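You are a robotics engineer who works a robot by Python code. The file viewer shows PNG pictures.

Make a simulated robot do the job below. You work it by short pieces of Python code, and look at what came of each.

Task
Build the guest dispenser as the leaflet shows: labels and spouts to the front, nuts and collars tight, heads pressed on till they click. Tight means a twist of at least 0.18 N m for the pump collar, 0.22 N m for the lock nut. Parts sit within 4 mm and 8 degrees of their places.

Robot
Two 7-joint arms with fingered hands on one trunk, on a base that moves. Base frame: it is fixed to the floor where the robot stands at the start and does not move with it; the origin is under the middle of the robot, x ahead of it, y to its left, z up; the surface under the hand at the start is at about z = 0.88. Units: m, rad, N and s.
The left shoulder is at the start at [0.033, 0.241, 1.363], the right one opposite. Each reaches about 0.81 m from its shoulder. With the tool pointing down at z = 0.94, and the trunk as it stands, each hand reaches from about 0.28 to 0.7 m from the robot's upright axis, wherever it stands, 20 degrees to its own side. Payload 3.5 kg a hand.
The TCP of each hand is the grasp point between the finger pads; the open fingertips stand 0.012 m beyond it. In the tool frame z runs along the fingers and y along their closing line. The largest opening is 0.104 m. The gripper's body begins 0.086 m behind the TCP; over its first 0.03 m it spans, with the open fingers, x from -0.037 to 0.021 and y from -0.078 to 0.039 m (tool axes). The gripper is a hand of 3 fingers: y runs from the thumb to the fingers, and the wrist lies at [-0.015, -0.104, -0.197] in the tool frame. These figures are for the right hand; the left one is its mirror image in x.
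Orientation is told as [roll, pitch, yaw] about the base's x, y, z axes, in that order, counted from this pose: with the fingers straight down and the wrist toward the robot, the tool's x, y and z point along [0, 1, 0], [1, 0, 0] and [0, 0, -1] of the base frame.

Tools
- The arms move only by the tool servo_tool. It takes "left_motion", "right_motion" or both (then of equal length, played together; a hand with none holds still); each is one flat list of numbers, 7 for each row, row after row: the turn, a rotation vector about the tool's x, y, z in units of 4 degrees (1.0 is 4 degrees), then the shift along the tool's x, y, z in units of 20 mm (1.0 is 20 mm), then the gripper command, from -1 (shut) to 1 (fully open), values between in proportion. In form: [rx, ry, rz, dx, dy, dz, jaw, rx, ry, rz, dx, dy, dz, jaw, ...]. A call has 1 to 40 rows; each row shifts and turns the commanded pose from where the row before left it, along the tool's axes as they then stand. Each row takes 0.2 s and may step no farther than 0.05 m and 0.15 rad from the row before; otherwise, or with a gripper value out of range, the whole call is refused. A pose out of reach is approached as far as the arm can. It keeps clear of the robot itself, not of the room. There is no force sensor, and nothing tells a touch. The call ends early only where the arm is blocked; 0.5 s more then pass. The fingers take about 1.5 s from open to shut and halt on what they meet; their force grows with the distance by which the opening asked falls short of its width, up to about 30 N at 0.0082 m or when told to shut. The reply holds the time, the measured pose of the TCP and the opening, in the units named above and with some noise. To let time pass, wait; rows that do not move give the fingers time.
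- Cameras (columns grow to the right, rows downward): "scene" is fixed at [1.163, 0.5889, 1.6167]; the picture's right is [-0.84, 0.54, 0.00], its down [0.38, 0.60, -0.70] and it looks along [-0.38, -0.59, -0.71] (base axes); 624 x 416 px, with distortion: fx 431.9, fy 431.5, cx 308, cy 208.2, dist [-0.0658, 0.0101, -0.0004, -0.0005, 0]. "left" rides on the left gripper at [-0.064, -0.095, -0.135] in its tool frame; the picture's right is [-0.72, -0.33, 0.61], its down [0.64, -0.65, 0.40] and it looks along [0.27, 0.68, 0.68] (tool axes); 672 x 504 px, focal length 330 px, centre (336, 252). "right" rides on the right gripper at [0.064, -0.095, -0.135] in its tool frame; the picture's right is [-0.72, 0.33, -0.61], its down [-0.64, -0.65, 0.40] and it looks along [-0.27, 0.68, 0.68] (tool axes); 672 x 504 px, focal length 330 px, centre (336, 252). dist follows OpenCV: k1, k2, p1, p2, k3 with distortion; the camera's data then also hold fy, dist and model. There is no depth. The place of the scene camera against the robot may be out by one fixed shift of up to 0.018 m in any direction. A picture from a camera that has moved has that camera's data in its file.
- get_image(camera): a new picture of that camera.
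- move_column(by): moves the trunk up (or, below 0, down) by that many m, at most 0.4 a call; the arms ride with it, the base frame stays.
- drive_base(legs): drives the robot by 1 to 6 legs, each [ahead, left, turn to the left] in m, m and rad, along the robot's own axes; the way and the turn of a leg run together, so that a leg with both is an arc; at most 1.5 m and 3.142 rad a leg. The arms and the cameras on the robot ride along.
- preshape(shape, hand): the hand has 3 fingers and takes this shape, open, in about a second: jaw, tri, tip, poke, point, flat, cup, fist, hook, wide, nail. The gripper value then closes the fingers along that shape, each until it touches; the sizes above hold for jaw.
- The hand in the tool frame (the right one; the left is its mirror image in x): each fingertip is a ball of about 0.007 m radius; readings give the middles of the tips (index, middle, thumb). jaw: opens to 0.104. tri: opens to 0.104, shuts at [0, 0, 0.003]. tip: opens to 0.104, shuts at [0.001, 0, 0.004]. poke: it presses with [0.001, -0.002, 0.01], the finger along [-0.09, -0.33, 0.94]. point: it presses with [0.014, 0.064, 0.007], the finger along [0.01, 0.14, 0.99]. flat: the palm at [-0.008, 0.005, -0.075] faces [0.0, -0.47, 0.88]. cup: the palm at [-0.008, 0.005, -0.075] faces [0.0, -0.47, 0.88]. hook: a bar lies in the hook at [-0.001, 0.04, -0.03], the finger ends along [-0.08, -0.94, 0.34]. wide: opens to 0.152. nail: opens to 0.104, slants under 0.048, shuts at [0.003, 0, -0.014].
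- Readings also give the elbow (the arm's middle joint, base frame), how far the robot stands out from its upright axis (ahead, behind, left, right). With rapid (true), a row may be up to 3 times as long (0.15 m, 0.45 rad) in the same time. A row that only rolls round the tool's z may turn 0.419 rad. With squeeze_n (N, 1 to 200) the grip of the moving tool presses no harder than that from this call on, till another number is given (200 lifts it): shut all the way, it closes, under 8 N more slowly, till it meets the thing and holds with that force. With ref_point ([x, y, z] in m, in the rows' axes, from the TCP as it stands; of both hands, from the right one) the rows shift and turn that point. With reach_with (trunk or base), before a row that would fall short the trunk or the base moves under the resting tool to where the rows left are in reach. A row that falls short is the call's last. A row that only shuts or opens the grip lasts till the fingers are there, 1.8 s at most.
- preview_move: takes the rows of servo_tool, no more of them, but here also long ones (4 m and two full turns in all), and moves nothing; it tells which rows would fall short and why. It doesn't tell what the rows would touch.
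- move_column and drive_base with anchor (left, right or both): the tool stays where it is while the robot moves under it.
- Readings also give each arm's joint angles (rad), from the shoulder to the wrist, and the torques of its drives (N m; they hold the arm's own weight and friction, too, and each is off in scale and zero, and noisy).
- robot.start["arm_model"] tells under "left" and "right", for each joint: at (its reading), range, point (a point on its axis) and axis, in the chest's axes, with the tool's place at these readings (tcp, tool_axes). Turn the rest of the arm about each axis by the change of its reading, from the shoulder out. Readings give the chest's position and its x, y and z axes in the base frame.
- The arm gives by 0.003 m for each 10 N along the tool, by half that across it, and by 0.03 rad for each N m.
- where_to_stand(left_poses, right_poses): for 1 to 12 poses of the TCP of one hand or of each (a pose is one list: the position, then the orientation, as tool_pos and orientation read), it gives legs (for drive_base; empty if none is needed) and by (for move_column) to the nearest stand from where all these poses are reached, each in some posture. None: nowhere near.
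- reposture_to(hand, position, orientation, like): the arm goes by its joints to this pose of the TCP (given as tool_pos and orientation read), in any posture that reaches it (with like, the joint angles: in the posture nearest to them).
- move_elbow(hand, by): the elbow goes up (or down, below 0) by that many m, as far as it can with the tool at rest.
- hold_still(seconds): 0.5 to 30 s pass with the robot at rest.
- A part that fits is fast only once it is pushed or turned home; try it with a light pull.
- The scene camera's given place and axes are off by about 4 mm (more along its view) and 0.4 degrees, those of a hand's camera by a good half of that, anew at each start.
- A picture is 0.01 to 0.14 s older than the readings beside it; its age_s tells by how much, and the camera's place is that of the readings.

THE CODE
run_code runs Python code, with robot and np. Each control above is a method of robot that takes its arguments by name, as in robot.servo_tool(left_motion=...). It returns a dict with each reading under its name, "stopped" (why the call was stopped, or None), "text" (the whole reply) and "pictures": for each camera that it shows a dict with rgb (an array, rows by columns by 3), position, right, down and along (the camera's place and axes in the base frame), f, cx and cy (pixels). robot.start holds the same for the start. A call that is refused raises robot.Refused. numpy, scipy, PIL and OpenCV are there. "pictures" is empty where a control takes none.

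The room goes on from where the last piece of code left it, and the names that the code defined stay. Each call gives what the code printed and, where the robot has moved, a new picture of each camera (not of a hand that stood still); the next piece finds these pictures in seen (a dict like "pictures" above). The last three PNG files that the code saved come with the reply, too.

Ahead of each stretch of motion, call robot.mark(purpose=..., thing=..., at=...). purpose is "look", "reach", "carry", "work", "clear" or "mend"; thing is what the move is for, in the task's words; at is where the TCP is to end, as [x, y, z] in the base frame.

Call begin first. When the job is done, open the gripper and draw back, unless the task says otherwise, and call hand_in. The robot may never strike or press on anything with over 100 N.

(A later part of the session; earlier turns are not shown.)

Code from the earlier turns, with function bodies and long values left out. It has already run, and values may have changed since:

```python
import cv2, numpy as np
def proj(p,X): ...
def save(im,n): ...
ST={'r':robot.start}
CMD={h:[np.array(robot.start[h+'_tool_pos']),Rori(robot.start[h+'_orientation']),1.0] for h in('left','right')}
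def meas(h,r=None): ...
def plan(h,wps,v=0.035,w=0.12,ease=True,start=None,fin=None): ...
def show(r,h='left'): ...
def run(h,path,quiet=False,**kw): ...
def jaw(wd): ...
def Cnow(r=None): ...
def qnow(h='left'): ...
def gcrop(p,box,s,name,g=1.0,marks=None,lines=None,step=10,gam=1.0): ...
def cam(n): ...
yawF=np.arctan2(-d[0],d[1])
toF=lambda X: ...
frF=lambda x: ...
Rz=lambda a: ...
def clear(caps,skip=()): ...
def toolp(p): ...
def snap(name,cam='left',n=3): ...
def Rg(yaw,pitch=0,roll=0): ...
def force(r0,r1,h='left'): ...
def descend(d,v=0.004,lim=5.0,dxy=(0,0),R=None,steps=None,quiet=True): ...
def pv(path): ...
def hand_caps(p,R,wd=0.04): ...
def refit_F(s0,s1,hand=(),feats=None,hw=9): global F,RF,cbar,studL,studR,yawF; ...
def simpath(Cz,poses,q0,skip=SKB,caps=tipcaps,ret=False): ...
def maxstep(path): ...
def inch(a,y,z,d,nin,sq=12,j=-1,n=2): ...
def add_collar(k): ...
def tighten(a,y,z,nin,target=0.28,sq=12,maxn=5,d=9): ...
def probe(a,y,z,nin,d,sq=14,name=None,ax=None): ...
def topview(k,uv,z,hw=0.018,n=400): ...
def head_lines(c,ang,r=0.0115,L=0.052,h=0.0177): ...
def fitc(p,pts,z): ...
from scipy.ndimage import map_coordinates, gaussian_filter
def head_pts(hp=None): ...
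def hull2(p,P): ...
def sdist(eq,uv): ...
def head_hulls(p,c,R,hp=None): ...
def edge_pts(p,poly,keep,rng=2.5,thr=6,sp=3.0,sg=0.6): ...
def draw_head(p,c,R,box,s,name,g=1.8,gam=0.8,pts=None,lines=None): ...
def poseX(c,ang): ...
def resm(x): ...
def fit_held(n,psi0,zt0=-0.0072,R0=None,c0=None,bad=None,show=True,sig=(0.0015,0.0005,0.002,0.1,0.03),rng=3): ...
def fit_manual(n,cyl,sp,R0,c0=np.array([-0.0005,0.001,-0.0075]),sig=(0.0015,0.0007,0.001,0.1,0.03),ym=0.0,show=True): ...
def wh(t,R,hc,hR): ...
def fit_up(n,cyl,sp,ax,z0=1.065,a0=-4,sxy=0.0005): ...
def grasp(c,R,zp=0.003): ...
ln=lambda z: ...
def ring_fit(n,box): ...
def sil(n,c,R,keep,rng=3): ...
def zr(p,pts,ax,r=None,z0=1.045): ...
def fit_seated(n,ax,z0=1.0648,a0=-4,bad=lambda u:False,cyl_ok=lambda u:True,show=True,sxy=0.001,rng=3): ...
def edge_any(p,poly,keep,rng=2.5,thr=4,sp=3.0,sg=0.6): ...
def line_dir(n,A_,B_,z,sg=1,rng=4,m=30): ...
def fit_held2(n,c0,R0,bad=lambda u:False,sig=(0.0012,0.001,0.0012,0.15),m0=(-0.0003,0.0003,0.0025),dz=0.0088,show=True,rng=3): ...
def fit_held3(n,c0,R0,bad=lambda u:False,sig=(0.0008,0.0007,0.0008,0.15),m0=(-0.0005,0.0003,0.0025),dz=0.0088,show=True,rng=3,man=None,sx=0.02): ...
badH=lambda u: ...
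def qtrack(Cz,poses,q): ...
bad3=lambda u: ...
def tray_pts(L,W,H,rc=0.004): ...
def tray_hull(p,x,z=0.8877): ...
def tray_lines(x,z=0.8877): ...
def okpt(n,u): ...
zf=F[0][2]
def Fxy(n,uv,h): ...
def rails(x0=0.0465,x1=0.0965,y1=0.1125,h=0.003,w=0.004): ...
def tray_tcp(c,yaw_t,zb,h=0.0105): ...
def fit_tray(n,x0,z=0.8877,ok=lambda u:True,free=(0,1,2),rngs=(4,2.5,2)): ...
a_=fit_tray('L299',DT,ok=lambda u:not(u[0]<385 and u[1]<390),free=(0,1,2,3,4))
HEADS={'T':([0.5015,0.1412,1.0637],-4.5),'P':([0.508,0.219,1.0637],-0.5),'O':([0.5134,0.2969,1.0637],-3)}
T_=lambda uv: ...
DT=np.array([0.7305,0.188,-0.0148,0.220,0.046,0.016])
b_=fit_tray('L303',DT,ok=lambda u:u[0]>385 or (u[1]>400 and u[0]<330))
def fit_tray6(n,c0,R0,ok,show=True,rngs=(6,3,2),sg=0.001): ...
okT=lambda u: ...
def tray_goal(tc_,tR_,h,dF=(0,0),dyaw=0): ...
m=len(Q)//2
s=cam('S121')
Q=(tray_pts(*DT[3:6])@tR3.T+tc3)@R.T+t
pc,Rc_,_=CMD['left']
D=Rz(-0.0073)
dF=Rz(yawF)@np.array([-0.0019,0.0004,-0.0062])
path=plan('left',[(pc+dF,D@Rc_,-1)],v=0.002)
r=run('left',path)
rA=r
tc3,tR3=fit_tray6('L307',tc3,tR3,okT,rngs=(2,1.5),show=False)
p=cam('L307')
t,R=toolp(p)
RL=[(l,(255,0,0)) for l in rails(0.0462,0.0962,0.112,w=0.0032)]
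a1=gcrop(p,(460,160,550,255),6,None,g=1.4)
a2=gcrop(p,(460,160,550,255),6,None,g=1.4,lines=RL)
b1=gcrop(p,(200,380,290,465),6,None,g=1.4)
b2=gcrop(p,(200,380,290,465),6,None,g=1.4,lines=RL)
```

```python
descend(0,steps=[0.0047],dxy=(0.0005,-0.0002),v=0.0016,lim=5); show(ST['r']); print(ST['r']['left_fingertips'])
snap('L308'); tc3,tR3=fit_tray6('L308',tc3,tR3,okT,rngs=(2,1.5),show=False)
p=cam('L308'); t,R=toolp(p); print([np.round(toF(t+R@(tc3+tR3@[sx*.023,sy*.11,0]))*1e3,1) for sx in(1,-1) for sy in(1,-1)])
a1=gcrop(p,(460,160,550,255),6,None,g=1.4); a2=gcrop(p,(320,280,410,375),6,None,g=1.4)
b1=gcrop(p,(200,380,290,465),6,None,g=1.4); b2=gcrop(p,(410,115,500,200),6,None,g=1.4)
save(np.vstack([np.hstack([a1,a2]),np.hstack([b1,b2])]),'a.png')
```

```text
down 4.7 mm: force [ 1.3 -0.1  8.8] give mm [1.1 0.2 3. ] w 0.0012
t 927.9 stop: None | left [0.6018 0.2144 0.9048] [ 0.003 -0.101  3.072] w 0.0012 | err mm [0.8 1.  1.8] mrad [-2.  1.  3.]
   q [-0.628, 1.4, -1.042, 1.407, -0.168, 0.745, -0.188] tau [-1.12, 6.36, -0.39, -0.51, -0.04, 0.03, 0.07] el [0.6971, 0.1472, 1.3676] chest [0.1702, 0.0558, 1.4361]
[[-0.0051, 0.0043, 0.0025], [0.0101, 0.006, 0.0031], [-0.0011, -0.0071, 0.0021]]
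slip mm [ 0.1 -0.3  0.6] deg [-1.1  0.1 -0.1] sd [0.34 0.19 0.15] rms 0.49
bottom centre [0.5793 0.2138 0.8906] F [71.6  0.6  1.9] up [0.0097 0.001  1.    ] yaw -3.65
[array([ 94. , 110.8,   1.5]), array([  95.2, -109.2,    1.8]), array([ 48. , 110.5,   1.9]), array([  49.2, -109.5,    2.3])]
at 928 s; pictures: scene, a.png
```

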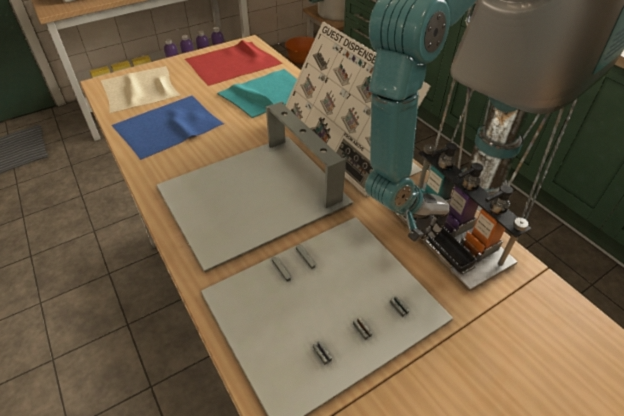

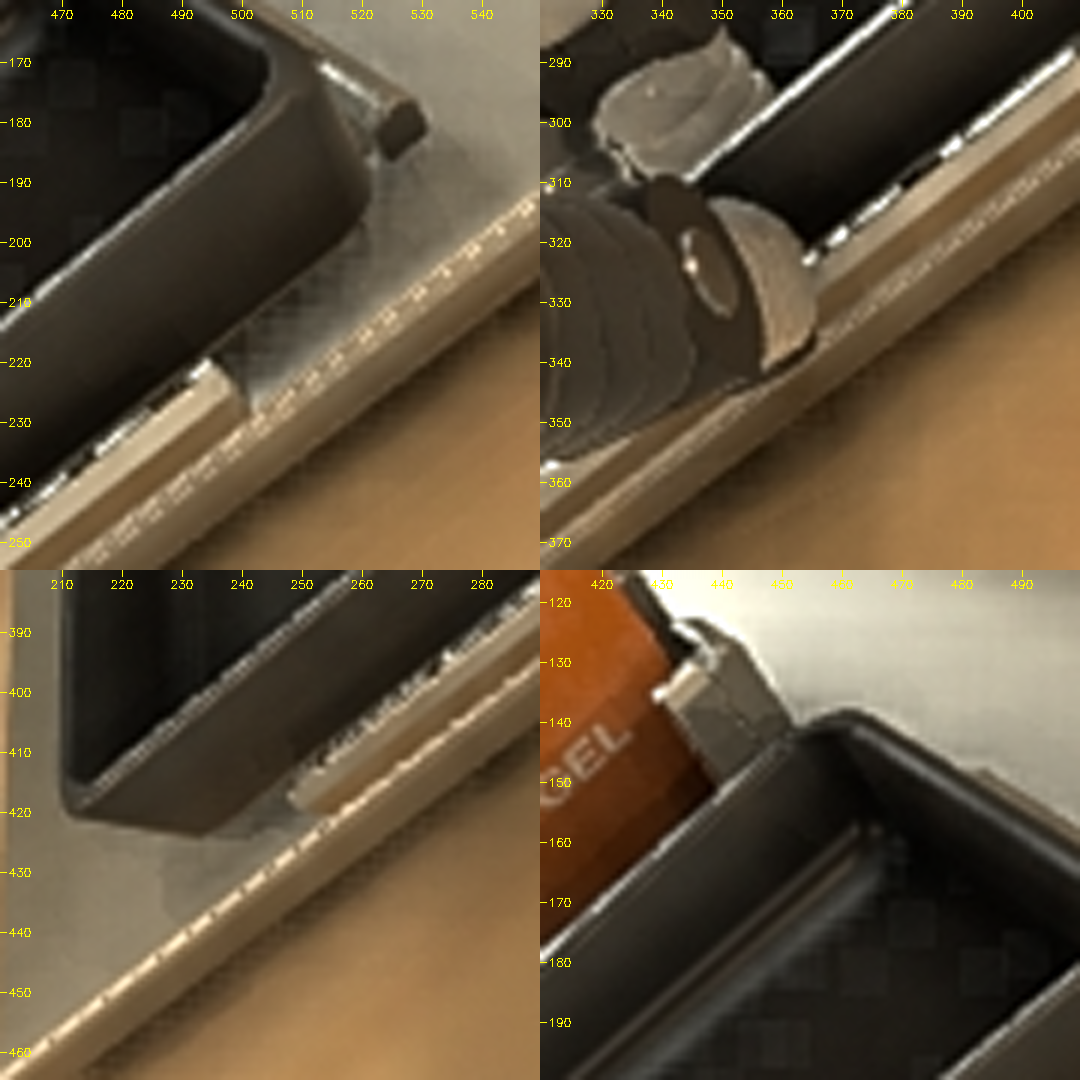

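```python
pc,Rc_,_=CMD['left']; p0=pc+[0,0,0.0018]
robot.mark(purpose='clear',thing='drip tray',at=[0.68,0.215,1.0])
r=run('left',[(p0,Rc_,-1),(p0,Rc_,jaw(0.016))]); print(force(rA,r),r['left_fingertips'])
snap('L309'); p=cam('L309')
x_=fit_tray('L309',np.r_[frF([0.0716,0,0])[:2],yawF,DT[3:]],z=zf+0.0008,ok=lambda u:(u[0]>470 and u[1]<200) or (u[1]>358 and u[0]<245) or (335<u[0]<460 and u[1]<250 and u[1]<540-0.8*u[0]),rngs=(3,2)); print(np.round(toF(np.r_[x_[:2],zf])*1e3,1))
a1=gcrop(p,(460,160,550,255),6,None,g=1.4); a2=gcrop(p,(320,280,410,375),6,None,g=1.4)
b1=gcrop(p,(200,380,290,465),6,None,g=1.4); b2=gcrop(p,(410,115,500,200),6,None,g=1.4)
save(np.vstack([np.hstack([a1,a2]),np.hstack([b1,b2])]),'a.png')
```

```text
t 929.3 stop: None | left [0.6014 0.2134 0.9038] [ 0.005 -0.101  3.072] w 0.0177 | err mm [ 0.4 -0.  -1. ] mrad [-4.  1.  3.]
   q [-0.627, 1.396, -1.042, 1.403, -0.169, 0.747, -0.188] tau [-2.39, 8.81, -0.94, -0.25, -0.08, 0.79, 0.09] el [0.6963, 0.1478, 1.3668] chest [0.1706, 0.056, 1.436]
[-0.1  0.1  0. ] [[-0.0055, 0.0142, 0.0038], [0.0107, 0.0141, 0.0035], [-0.0002, -0.0171, 0.0027]]
L309 [ 0.5776  0.2141 -0.0577  0.22    0.046   0.016 ] yaw -3.31 rms 0.59 114
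[69.9  0.8  0. ]
at 929 s; pictures: scene, left, a.png
```

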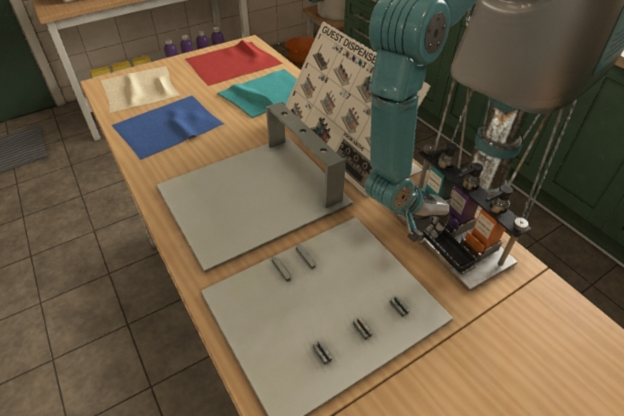

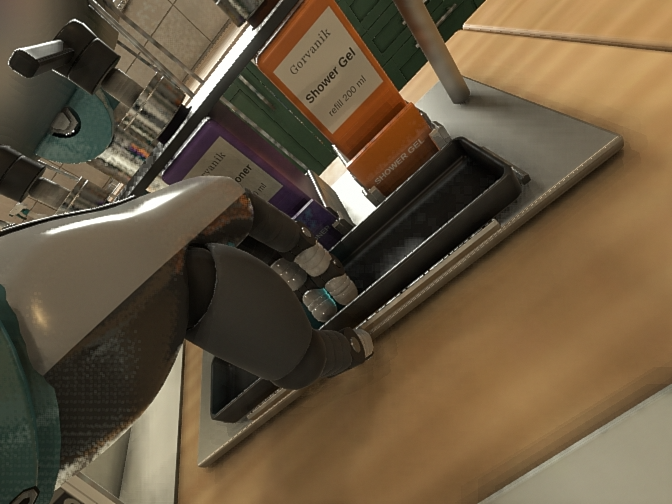

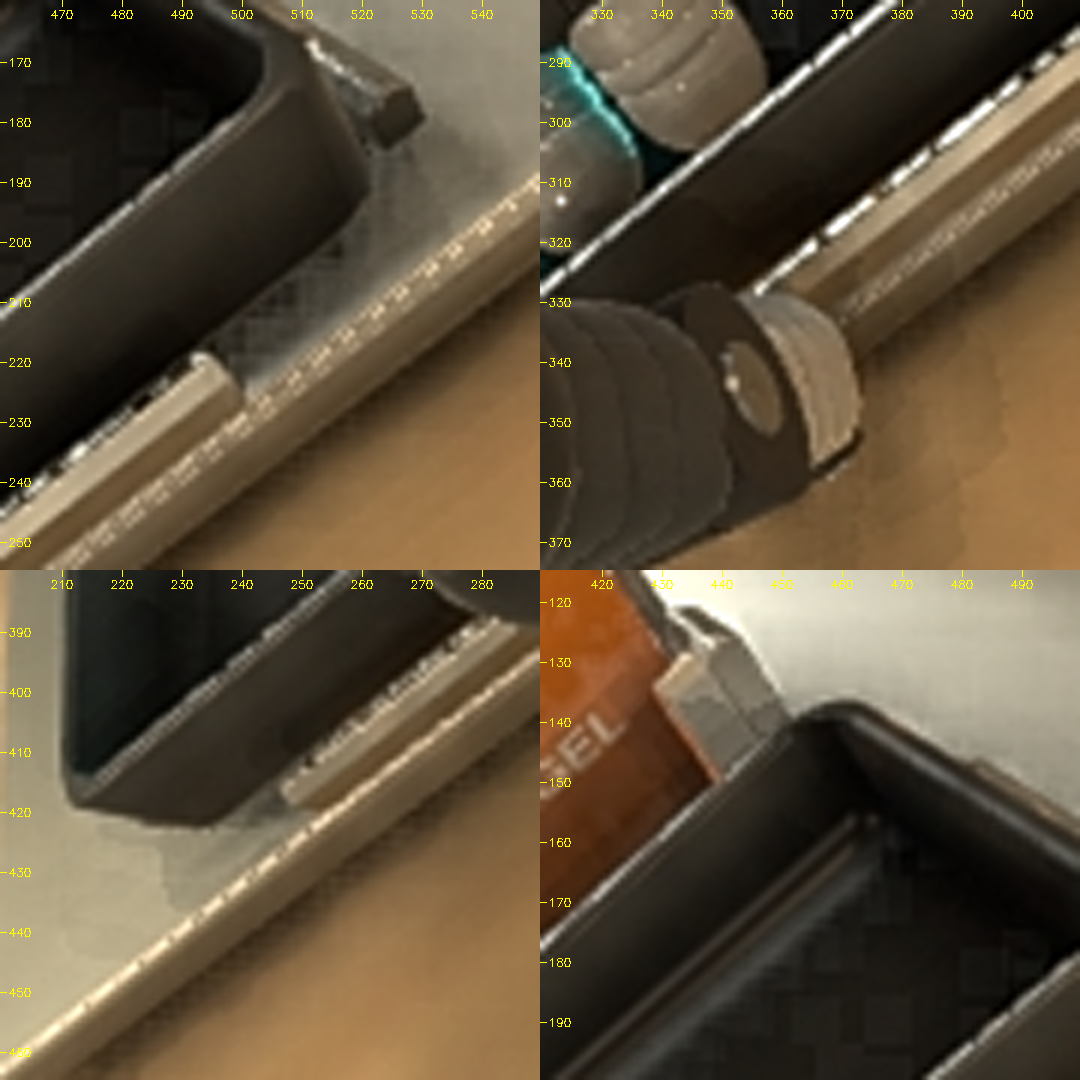

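```python
pc,Rc_,j0=CMD['left']; Rf=Rg(np.radians(-183)); pf=np.array([0.76,0.125,1.07])
path=plan('left',[(pc+[0.001,0,0.024],Rc_,j0),(pc+[0.065,-0.008,0.065],Rc_,j0),(pf,Rf,1.0)],v=0.028)
print(pv(path),maxstep(path),simpath(Cnow(),path,qnow(),(),caps=hand_caps),[np.round(x_[0]-pc,3) for x_ in path[:4]])
robot.mark(purpose='clear',thing='drip tray',at=[float(x_) for x_ in pf])
r=run('left',path)
snap('L310','left',5); snap('S122','scene',8)
p=cam('L310'); save(gcrop(p,(250,20,660,340),3,None,g=1.15,step=50),'a.png')
s=cam('S122'); gcrop(s,(375,130,540,300),6,'b.png',g=1.3,step=20);
```

```text
every row is in reach (np.float64(0.030121832926292946), np.float64(0.016721977797505918)) ((0.7, 2, 10), 'step 0.25', (0.012, 'mid', 'bP', 0), array([ 0.09,  1.87, -1.49,  1.38, -0.25,  1.15,  0.05])) [array([0.   , 0.   , 0.015]), array([ 0.007, -0.   ,  0.035]), array([ 0.031, -0.003,  0.048]), array([ 0.058, -0.007,  0.06 ])]
t 932.0 stop: None | left [0.7603 0.1255 1.0707] [0.004 0.001 3.087] w 0.0954 | err mm [0.3 0.5 0.7] mrad [-4. -1. -2.]
   q [-0.667, 1.944, -1.107, 1.386, 0.192, 1.145, -0.258] tau [2.39, 10.52, -1.67, -1.92, -0.06, 0.79, 0.04] el [0.7106, 0.0502, 1.4939] chest [0.1706, 0.0561, 1.436]
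at 932 s; pictures: scene, left, a.png, b.png
```

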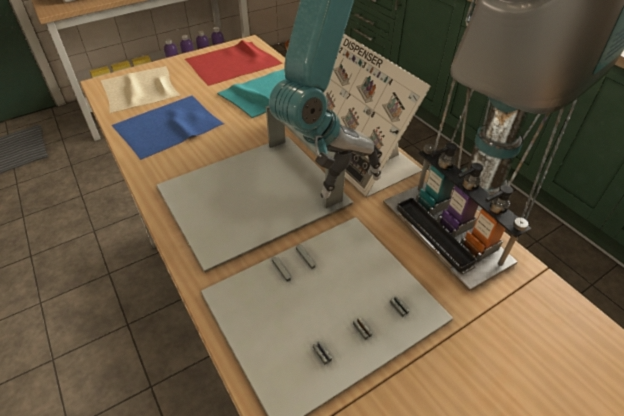

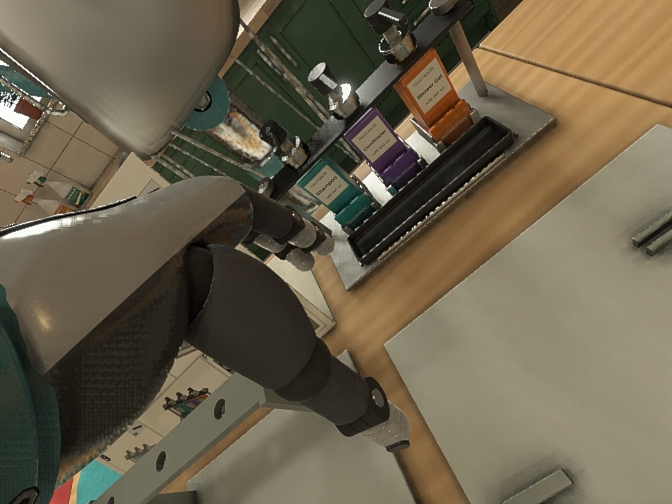

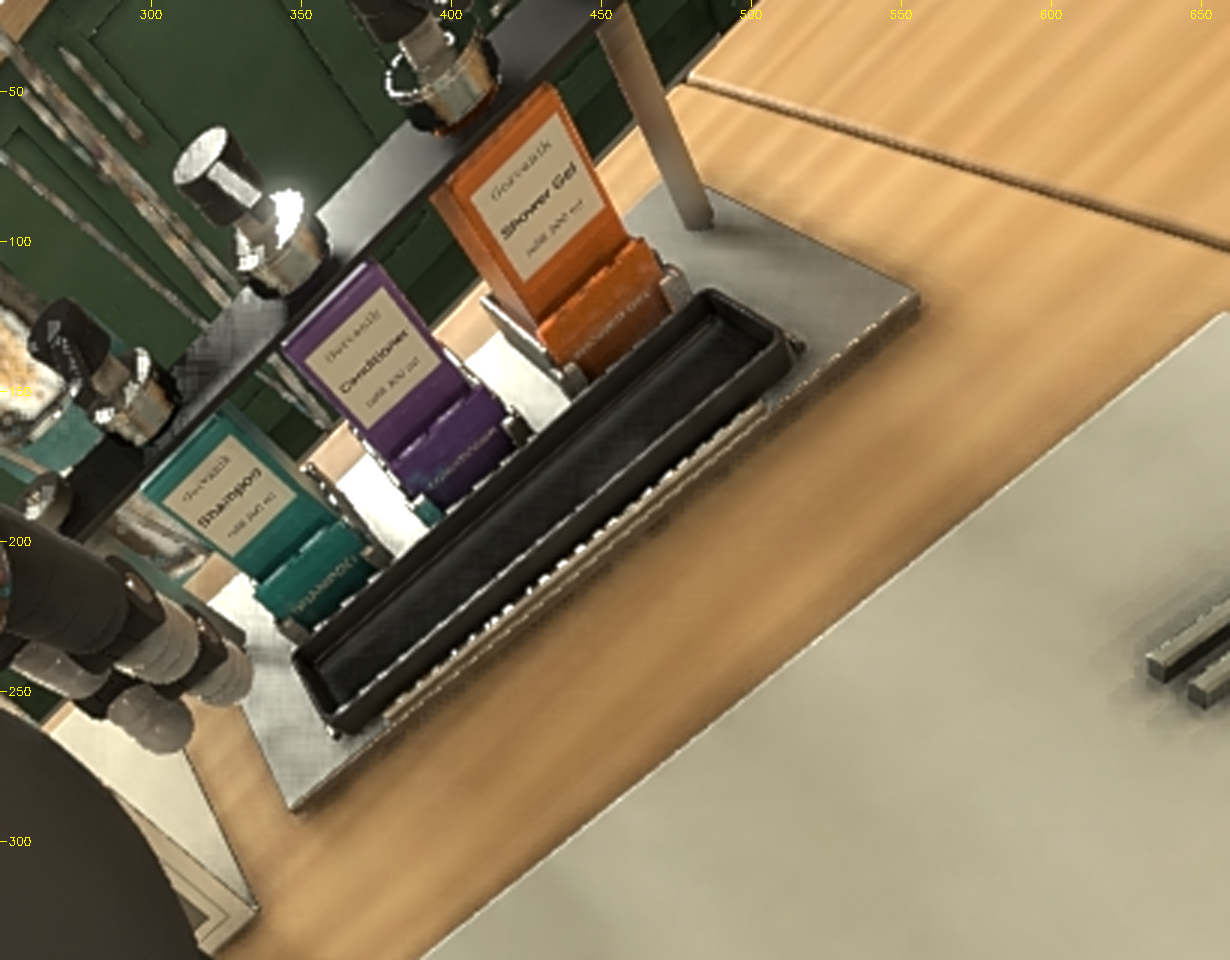

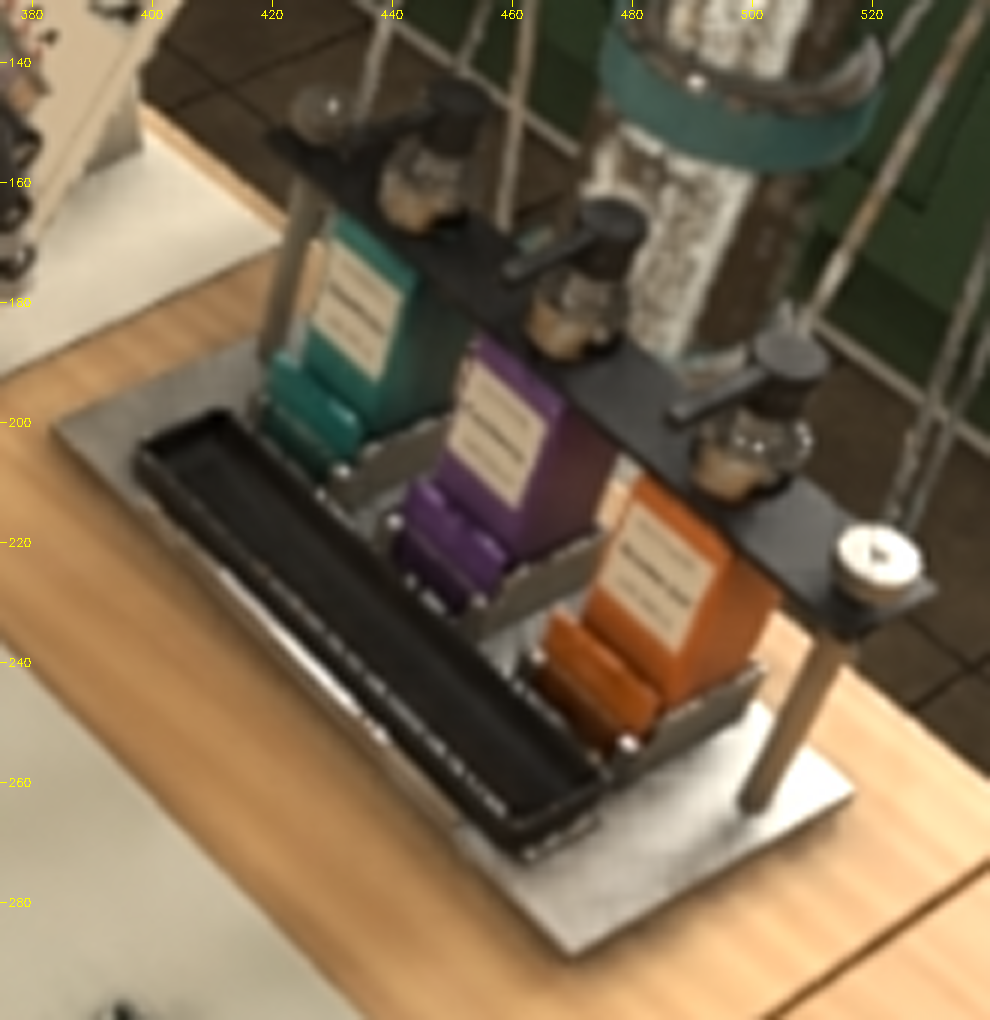

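```python
p=cam('L310'); s=cam('S122')
x_=np.r_[frF([0.0716,0,0])[:2],yawF,DT[3:]]
a1=gcrop(p,(335,105,530,280),5,None,g=1.3,lines=tray_lines(x_,zf+0.0005),step=20); save(a1,'a.png')
im=gcrop(p,(245,0,430,180),6,None,g=1.9,gam=.85); T_=lambda uv:(np.asarray(uv,float)-[245,0]+.5)*6-.5
for c_,a in HEADS.values():
    for poly,_ in head_hulls(p,np.array(c_),Rz(np.radians(a))): cv2.polylines(im,[np.round(T_(poly)*16).astype(np.int32)],True,(0,255,0),1,cv2.LINE_AA,4)
save(im,'b.png')
gcrop(s,(385,185,490,285),9,'c.png',g=1.3,lines=tray_lines(x_,zf),step=20)
xs=fit_tray('S122',x_,z=zf,ok=lambda u:(u[1]<212) or (u[0]>455 and u[1]>262) or (u[0]>440 and u[0]<465 and u[1]<248),rngs=(1.5,1.2)); print(np.round(toF(np.r_[xs[:2],zf])*1e3,1))
refit_F('S106','S122',feats=[[.101,-.149,0],[.101,.149,0],[0,.135,0.003],[.028,0,.07],[.028,-.078,.07],[.028,.078,.07]])
print(ST['r']['left_grip_width'],clear(hand_caps(*meas('left'),0.104))[:2])
```

```text
S122 [ 0.5784  0.2127 -0.0661  0.22    0.046   0.016 ] yaw -3.79 rms 0.22 33
[70.7 -0.5  0. ]
4 move mm [0.  0.1] deg 0.03 hand off [0. 0. 0.] res [ 0.2  0.1 -0.1  0.2  0.5  0.8 -0.7 -1.7  0.   0.   0. ]
0.0954 [(0.113, 'mid2', 'beam'), (0.116, 'mid2', 'beam2')]
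at 932 s; pictures: a.png, b.png, c.png
```

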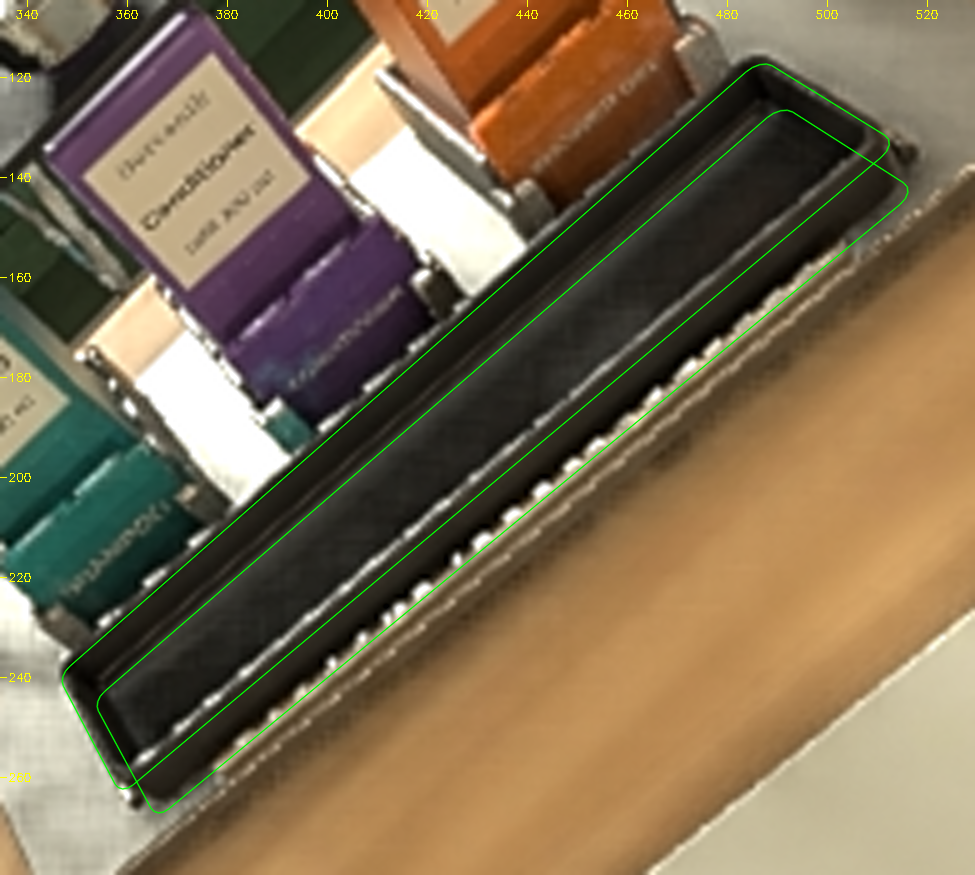

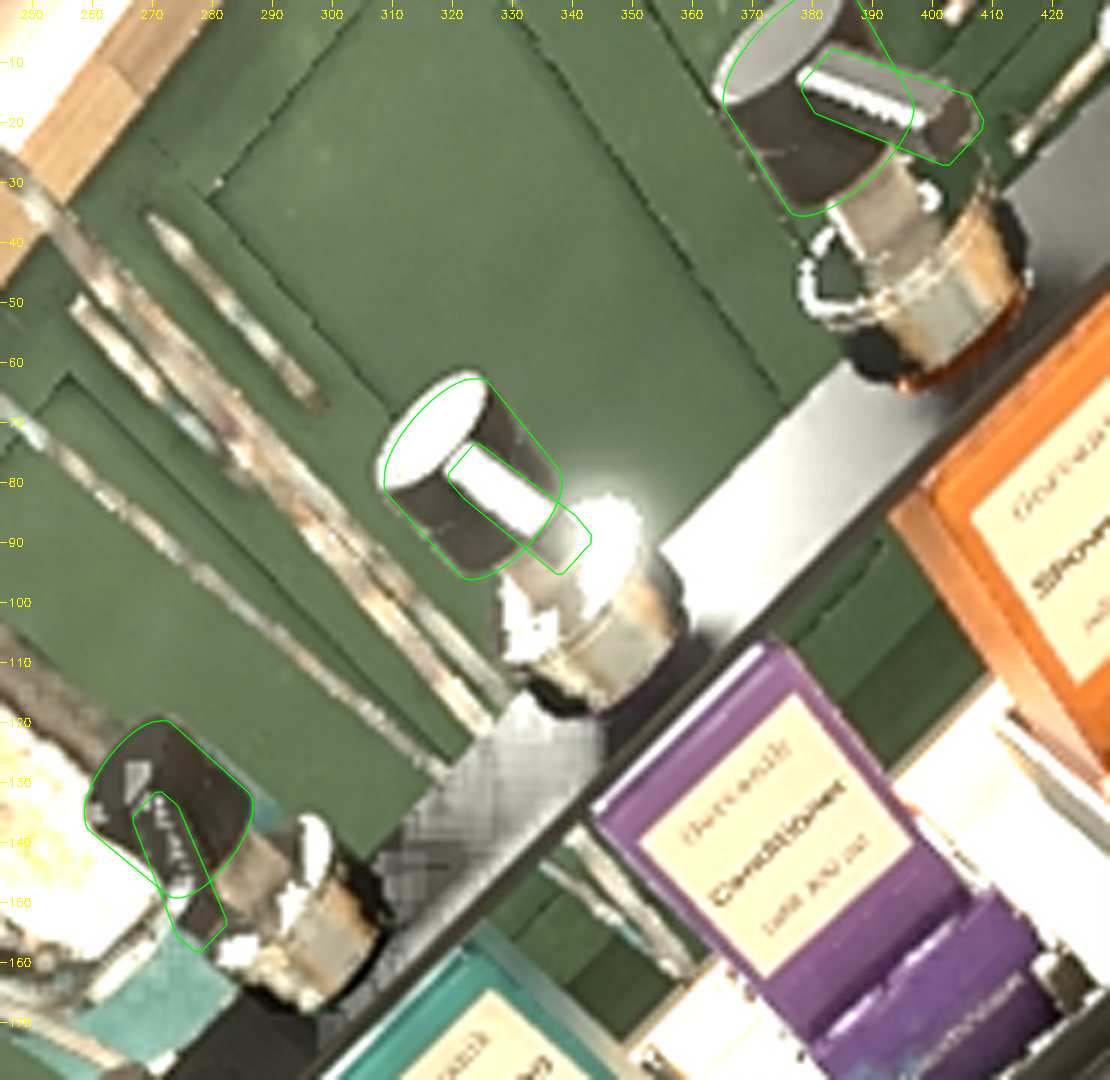

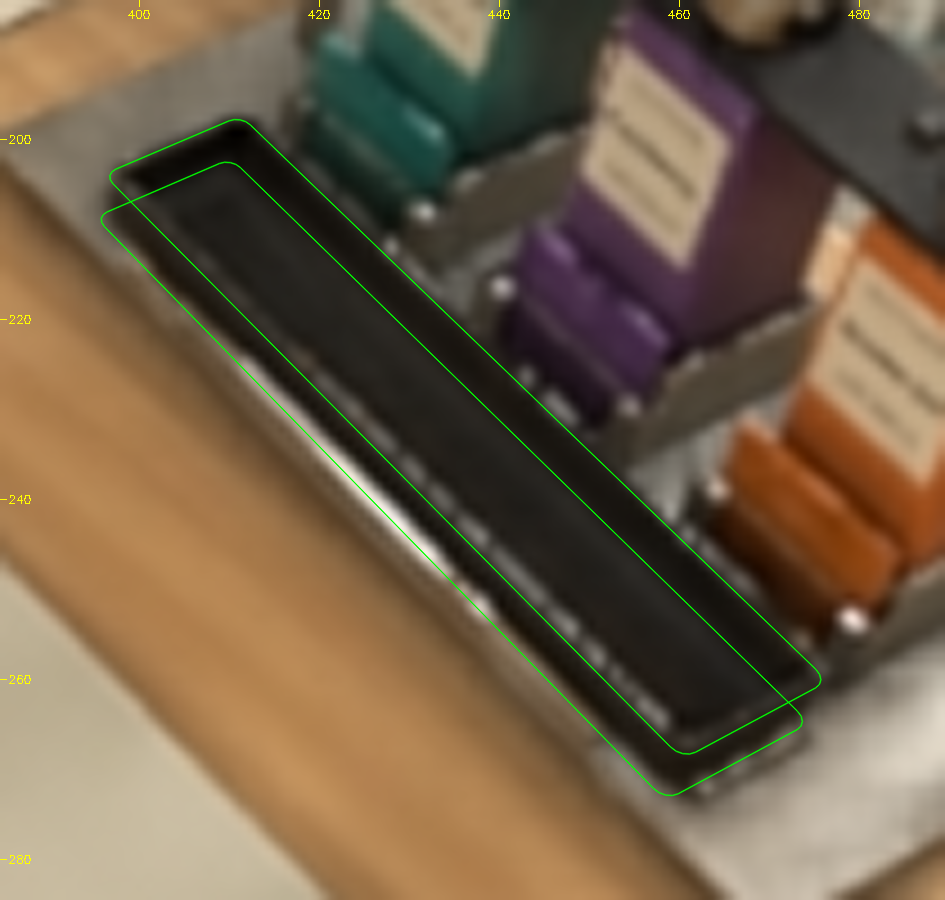

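```python
p=cam('L310')
for nm,uv,h in(('base corner teal',(347.3,287),0),('base corner orange',(556,117.7),0),('end rail foot orange',(516,137.8),0),('end rail foot teal',(361.8,266),0)): print(nm,Fxy('L310',uv,h))
for nm,uv in(('rear rim teal',(355,230)),('rear rim mid',(440,154.5)),('rear rim orange',(480,119.5)),('front rim teal',(370,251.3)),('front rim mid',(440,191)),('front rim orange',(500,141.3))): print(nm,Fxy('L310',uv,0.016))
for n,pts in(('L309',(('base corner teal',(198.5,465.5),0),('base corner orange',(622,139),0),('rear rim',(410,177.5),.016),('rear rim',(445,146.7),.016),('front rim',(470,204.5),.016),('front rim',(240,396),.016))),):
    for nm,uv,h in pts: print(n,nm,Fxy(n,uv,h))
```

```text
base corner teal [  98.6 -144.4    0. ]
base corner orange [101. 150.   0.]
end rail foot orange [ 87.3 113.4   0. ]
end rail foot teal [  87.  -113.5    0. ]
rear rim teal [ 45.2 -92.8  16. ]
rear rim mid [44.5 46.6 16. ]
rear rim orange [ 44.8 103.5  16. ]
front rim teal [ 90.8 -89.7  16. ]
front rim mid [89.2 17.4 16. ]
front rim orange [90.2 96.  16. ]
L309 base corner teal [ 102.2 -146.2    0. ]
L309 base corner orange [102.  149.5   0. ]
L309 rear rim [44.7 76.6 16. ]
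L309 rear rim [ 45.2 101.6  16. ]
L309 front rim [90.7 87.5 16. ]
L309 front rim [ 92.3 -81.8  16. ]
at 932 s; pictures: none, as the robot has not moved
```

```python
def rim_meas(n,x,z,ys,side,mode,rng=4,dx=0):
    p=cam(n); g=gaussian_filter(p['f32'].astype(float).mean(2),0.6); Rr=Rz(x[2]); c=np.r_[x[:2],z+0.016]; out=[]
    for y_ in ys:
        k=np.arange(-rng,rng+.01,.05)*1e-3; P=c+np.c_[side*0.023+dx+k,np.full(len(k),y_),np.zeros(len(k))]@Rr.T; X=proj(p,P); v=map_coordinates(g,[X[:,1],X[:,0]],order=3)
        i=v.argmax() if mode=='ridge' else np.gradient(v).argmin()
        out.append((side*0.023+dx+k[i])*1e3)
    return np.round(np.percentile(out,[25,50,75]),1)
xF=np.r_[frF([0.072,0,0])[:2],yawF,DT[3:]]
for n,x,z,ys in(('L299',a_,0.8877,np.linspace(-.06,.1,30)),('L300',DT,0.8877,np.linspace(0.0,.1,30)),('L303',b_,0.8877,np.linspace(0.04,.1,30)),('L307',xF,zf,np.linspace(0.04,.1,30)),('L308',xF,zf,np.linspace(0.04,.1,30)),('L309',xF,zf,np.linspace(0.04,.1,30)),('L310',xF,zf,np.linspace(-.1,0,30)),('L310',xF,zf,np.linspace(0,.1,30))):
    f_=rim_meas(n,x,z,ys,1,'ridge',5,-0.002); r_=rim_meas(n,x,z,ys,-1,'edge',5,-0.001); print(n,'front ridge',f_,'rear edge',r_,'width',round(f_[1]-r_[1],1))
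p=cam('L310'); RL=[(l,(255,0,0)) for l in rails(0.047,0.097,0.112,w=0.0032)]+[(np.array([frF([.101,y_,0]) for y_ in(-.149,.149)]),(0,255,255))]
save(np.hstack([gcrop(p,(335,220,405,295),8,None,g=1.5,lines=RL),gcrop(p,(470,105,540,180),8,None,g=1.5,lines=RL)]),'a.png')
s=cam('S122'); save(np.hstack([gcrop(s,(445,240,490,285),13,None,g=2,gam=.8,step=5),gcrop(s,(385,185,430,230),13,None,g=2,gam=.8,step=5)]),'b.png')
```

```text
L299 front ridge [21.6 21.6 21.7] rear edge [-23.  -22.9 -22.8] width 44.5
L300 front ridge [21.7 21.7 21.8] rear edge [-23.  -22.9 -22.9] width 44.6
L303 front ridge [21.5 21.6 21.6] rear edge [-23.5 -23.4 -23.3] width 45.0
L307 front ridge [16. 16. 16.] rear edge [-29. -29. -29.] width 45.0
L308 front ridge [18.6 18.7 18.7] rear edge [-26.3 -26.2 -26.1] width 44.9
L309 front ridge [18.2 18.2 18.3] rear edge [-27.1 -27.  -26.9] width 45.2
L310 front ridge [17.6 17.7 17.8] rear edge [-26.3 -25.9 -25.6] width 43.6
L310 front ridge [17.4 17.5 17.6] rear edge [-26.6 -26.4 -26.3] width 43.9
at 932 s; pictures: a.png, b.png
```

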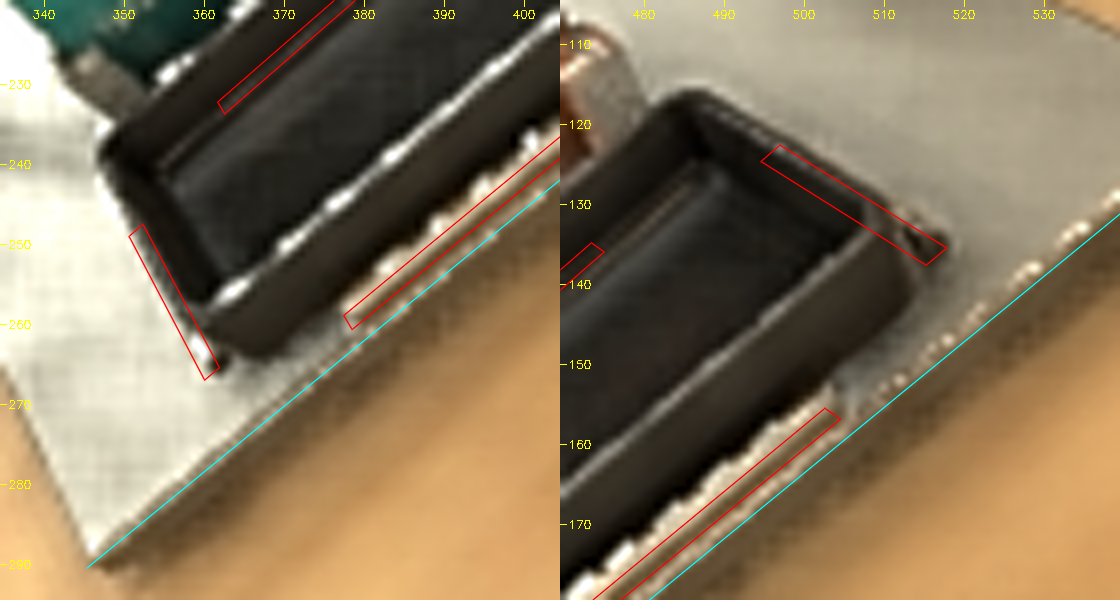

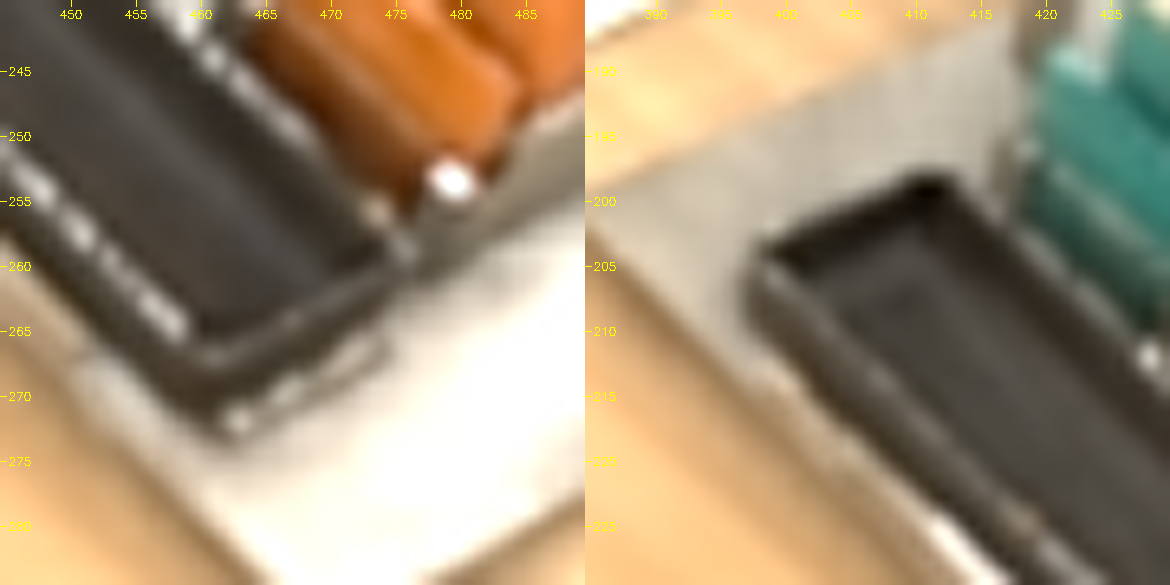

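Request:
hand_in()

```text
Handed in.
```

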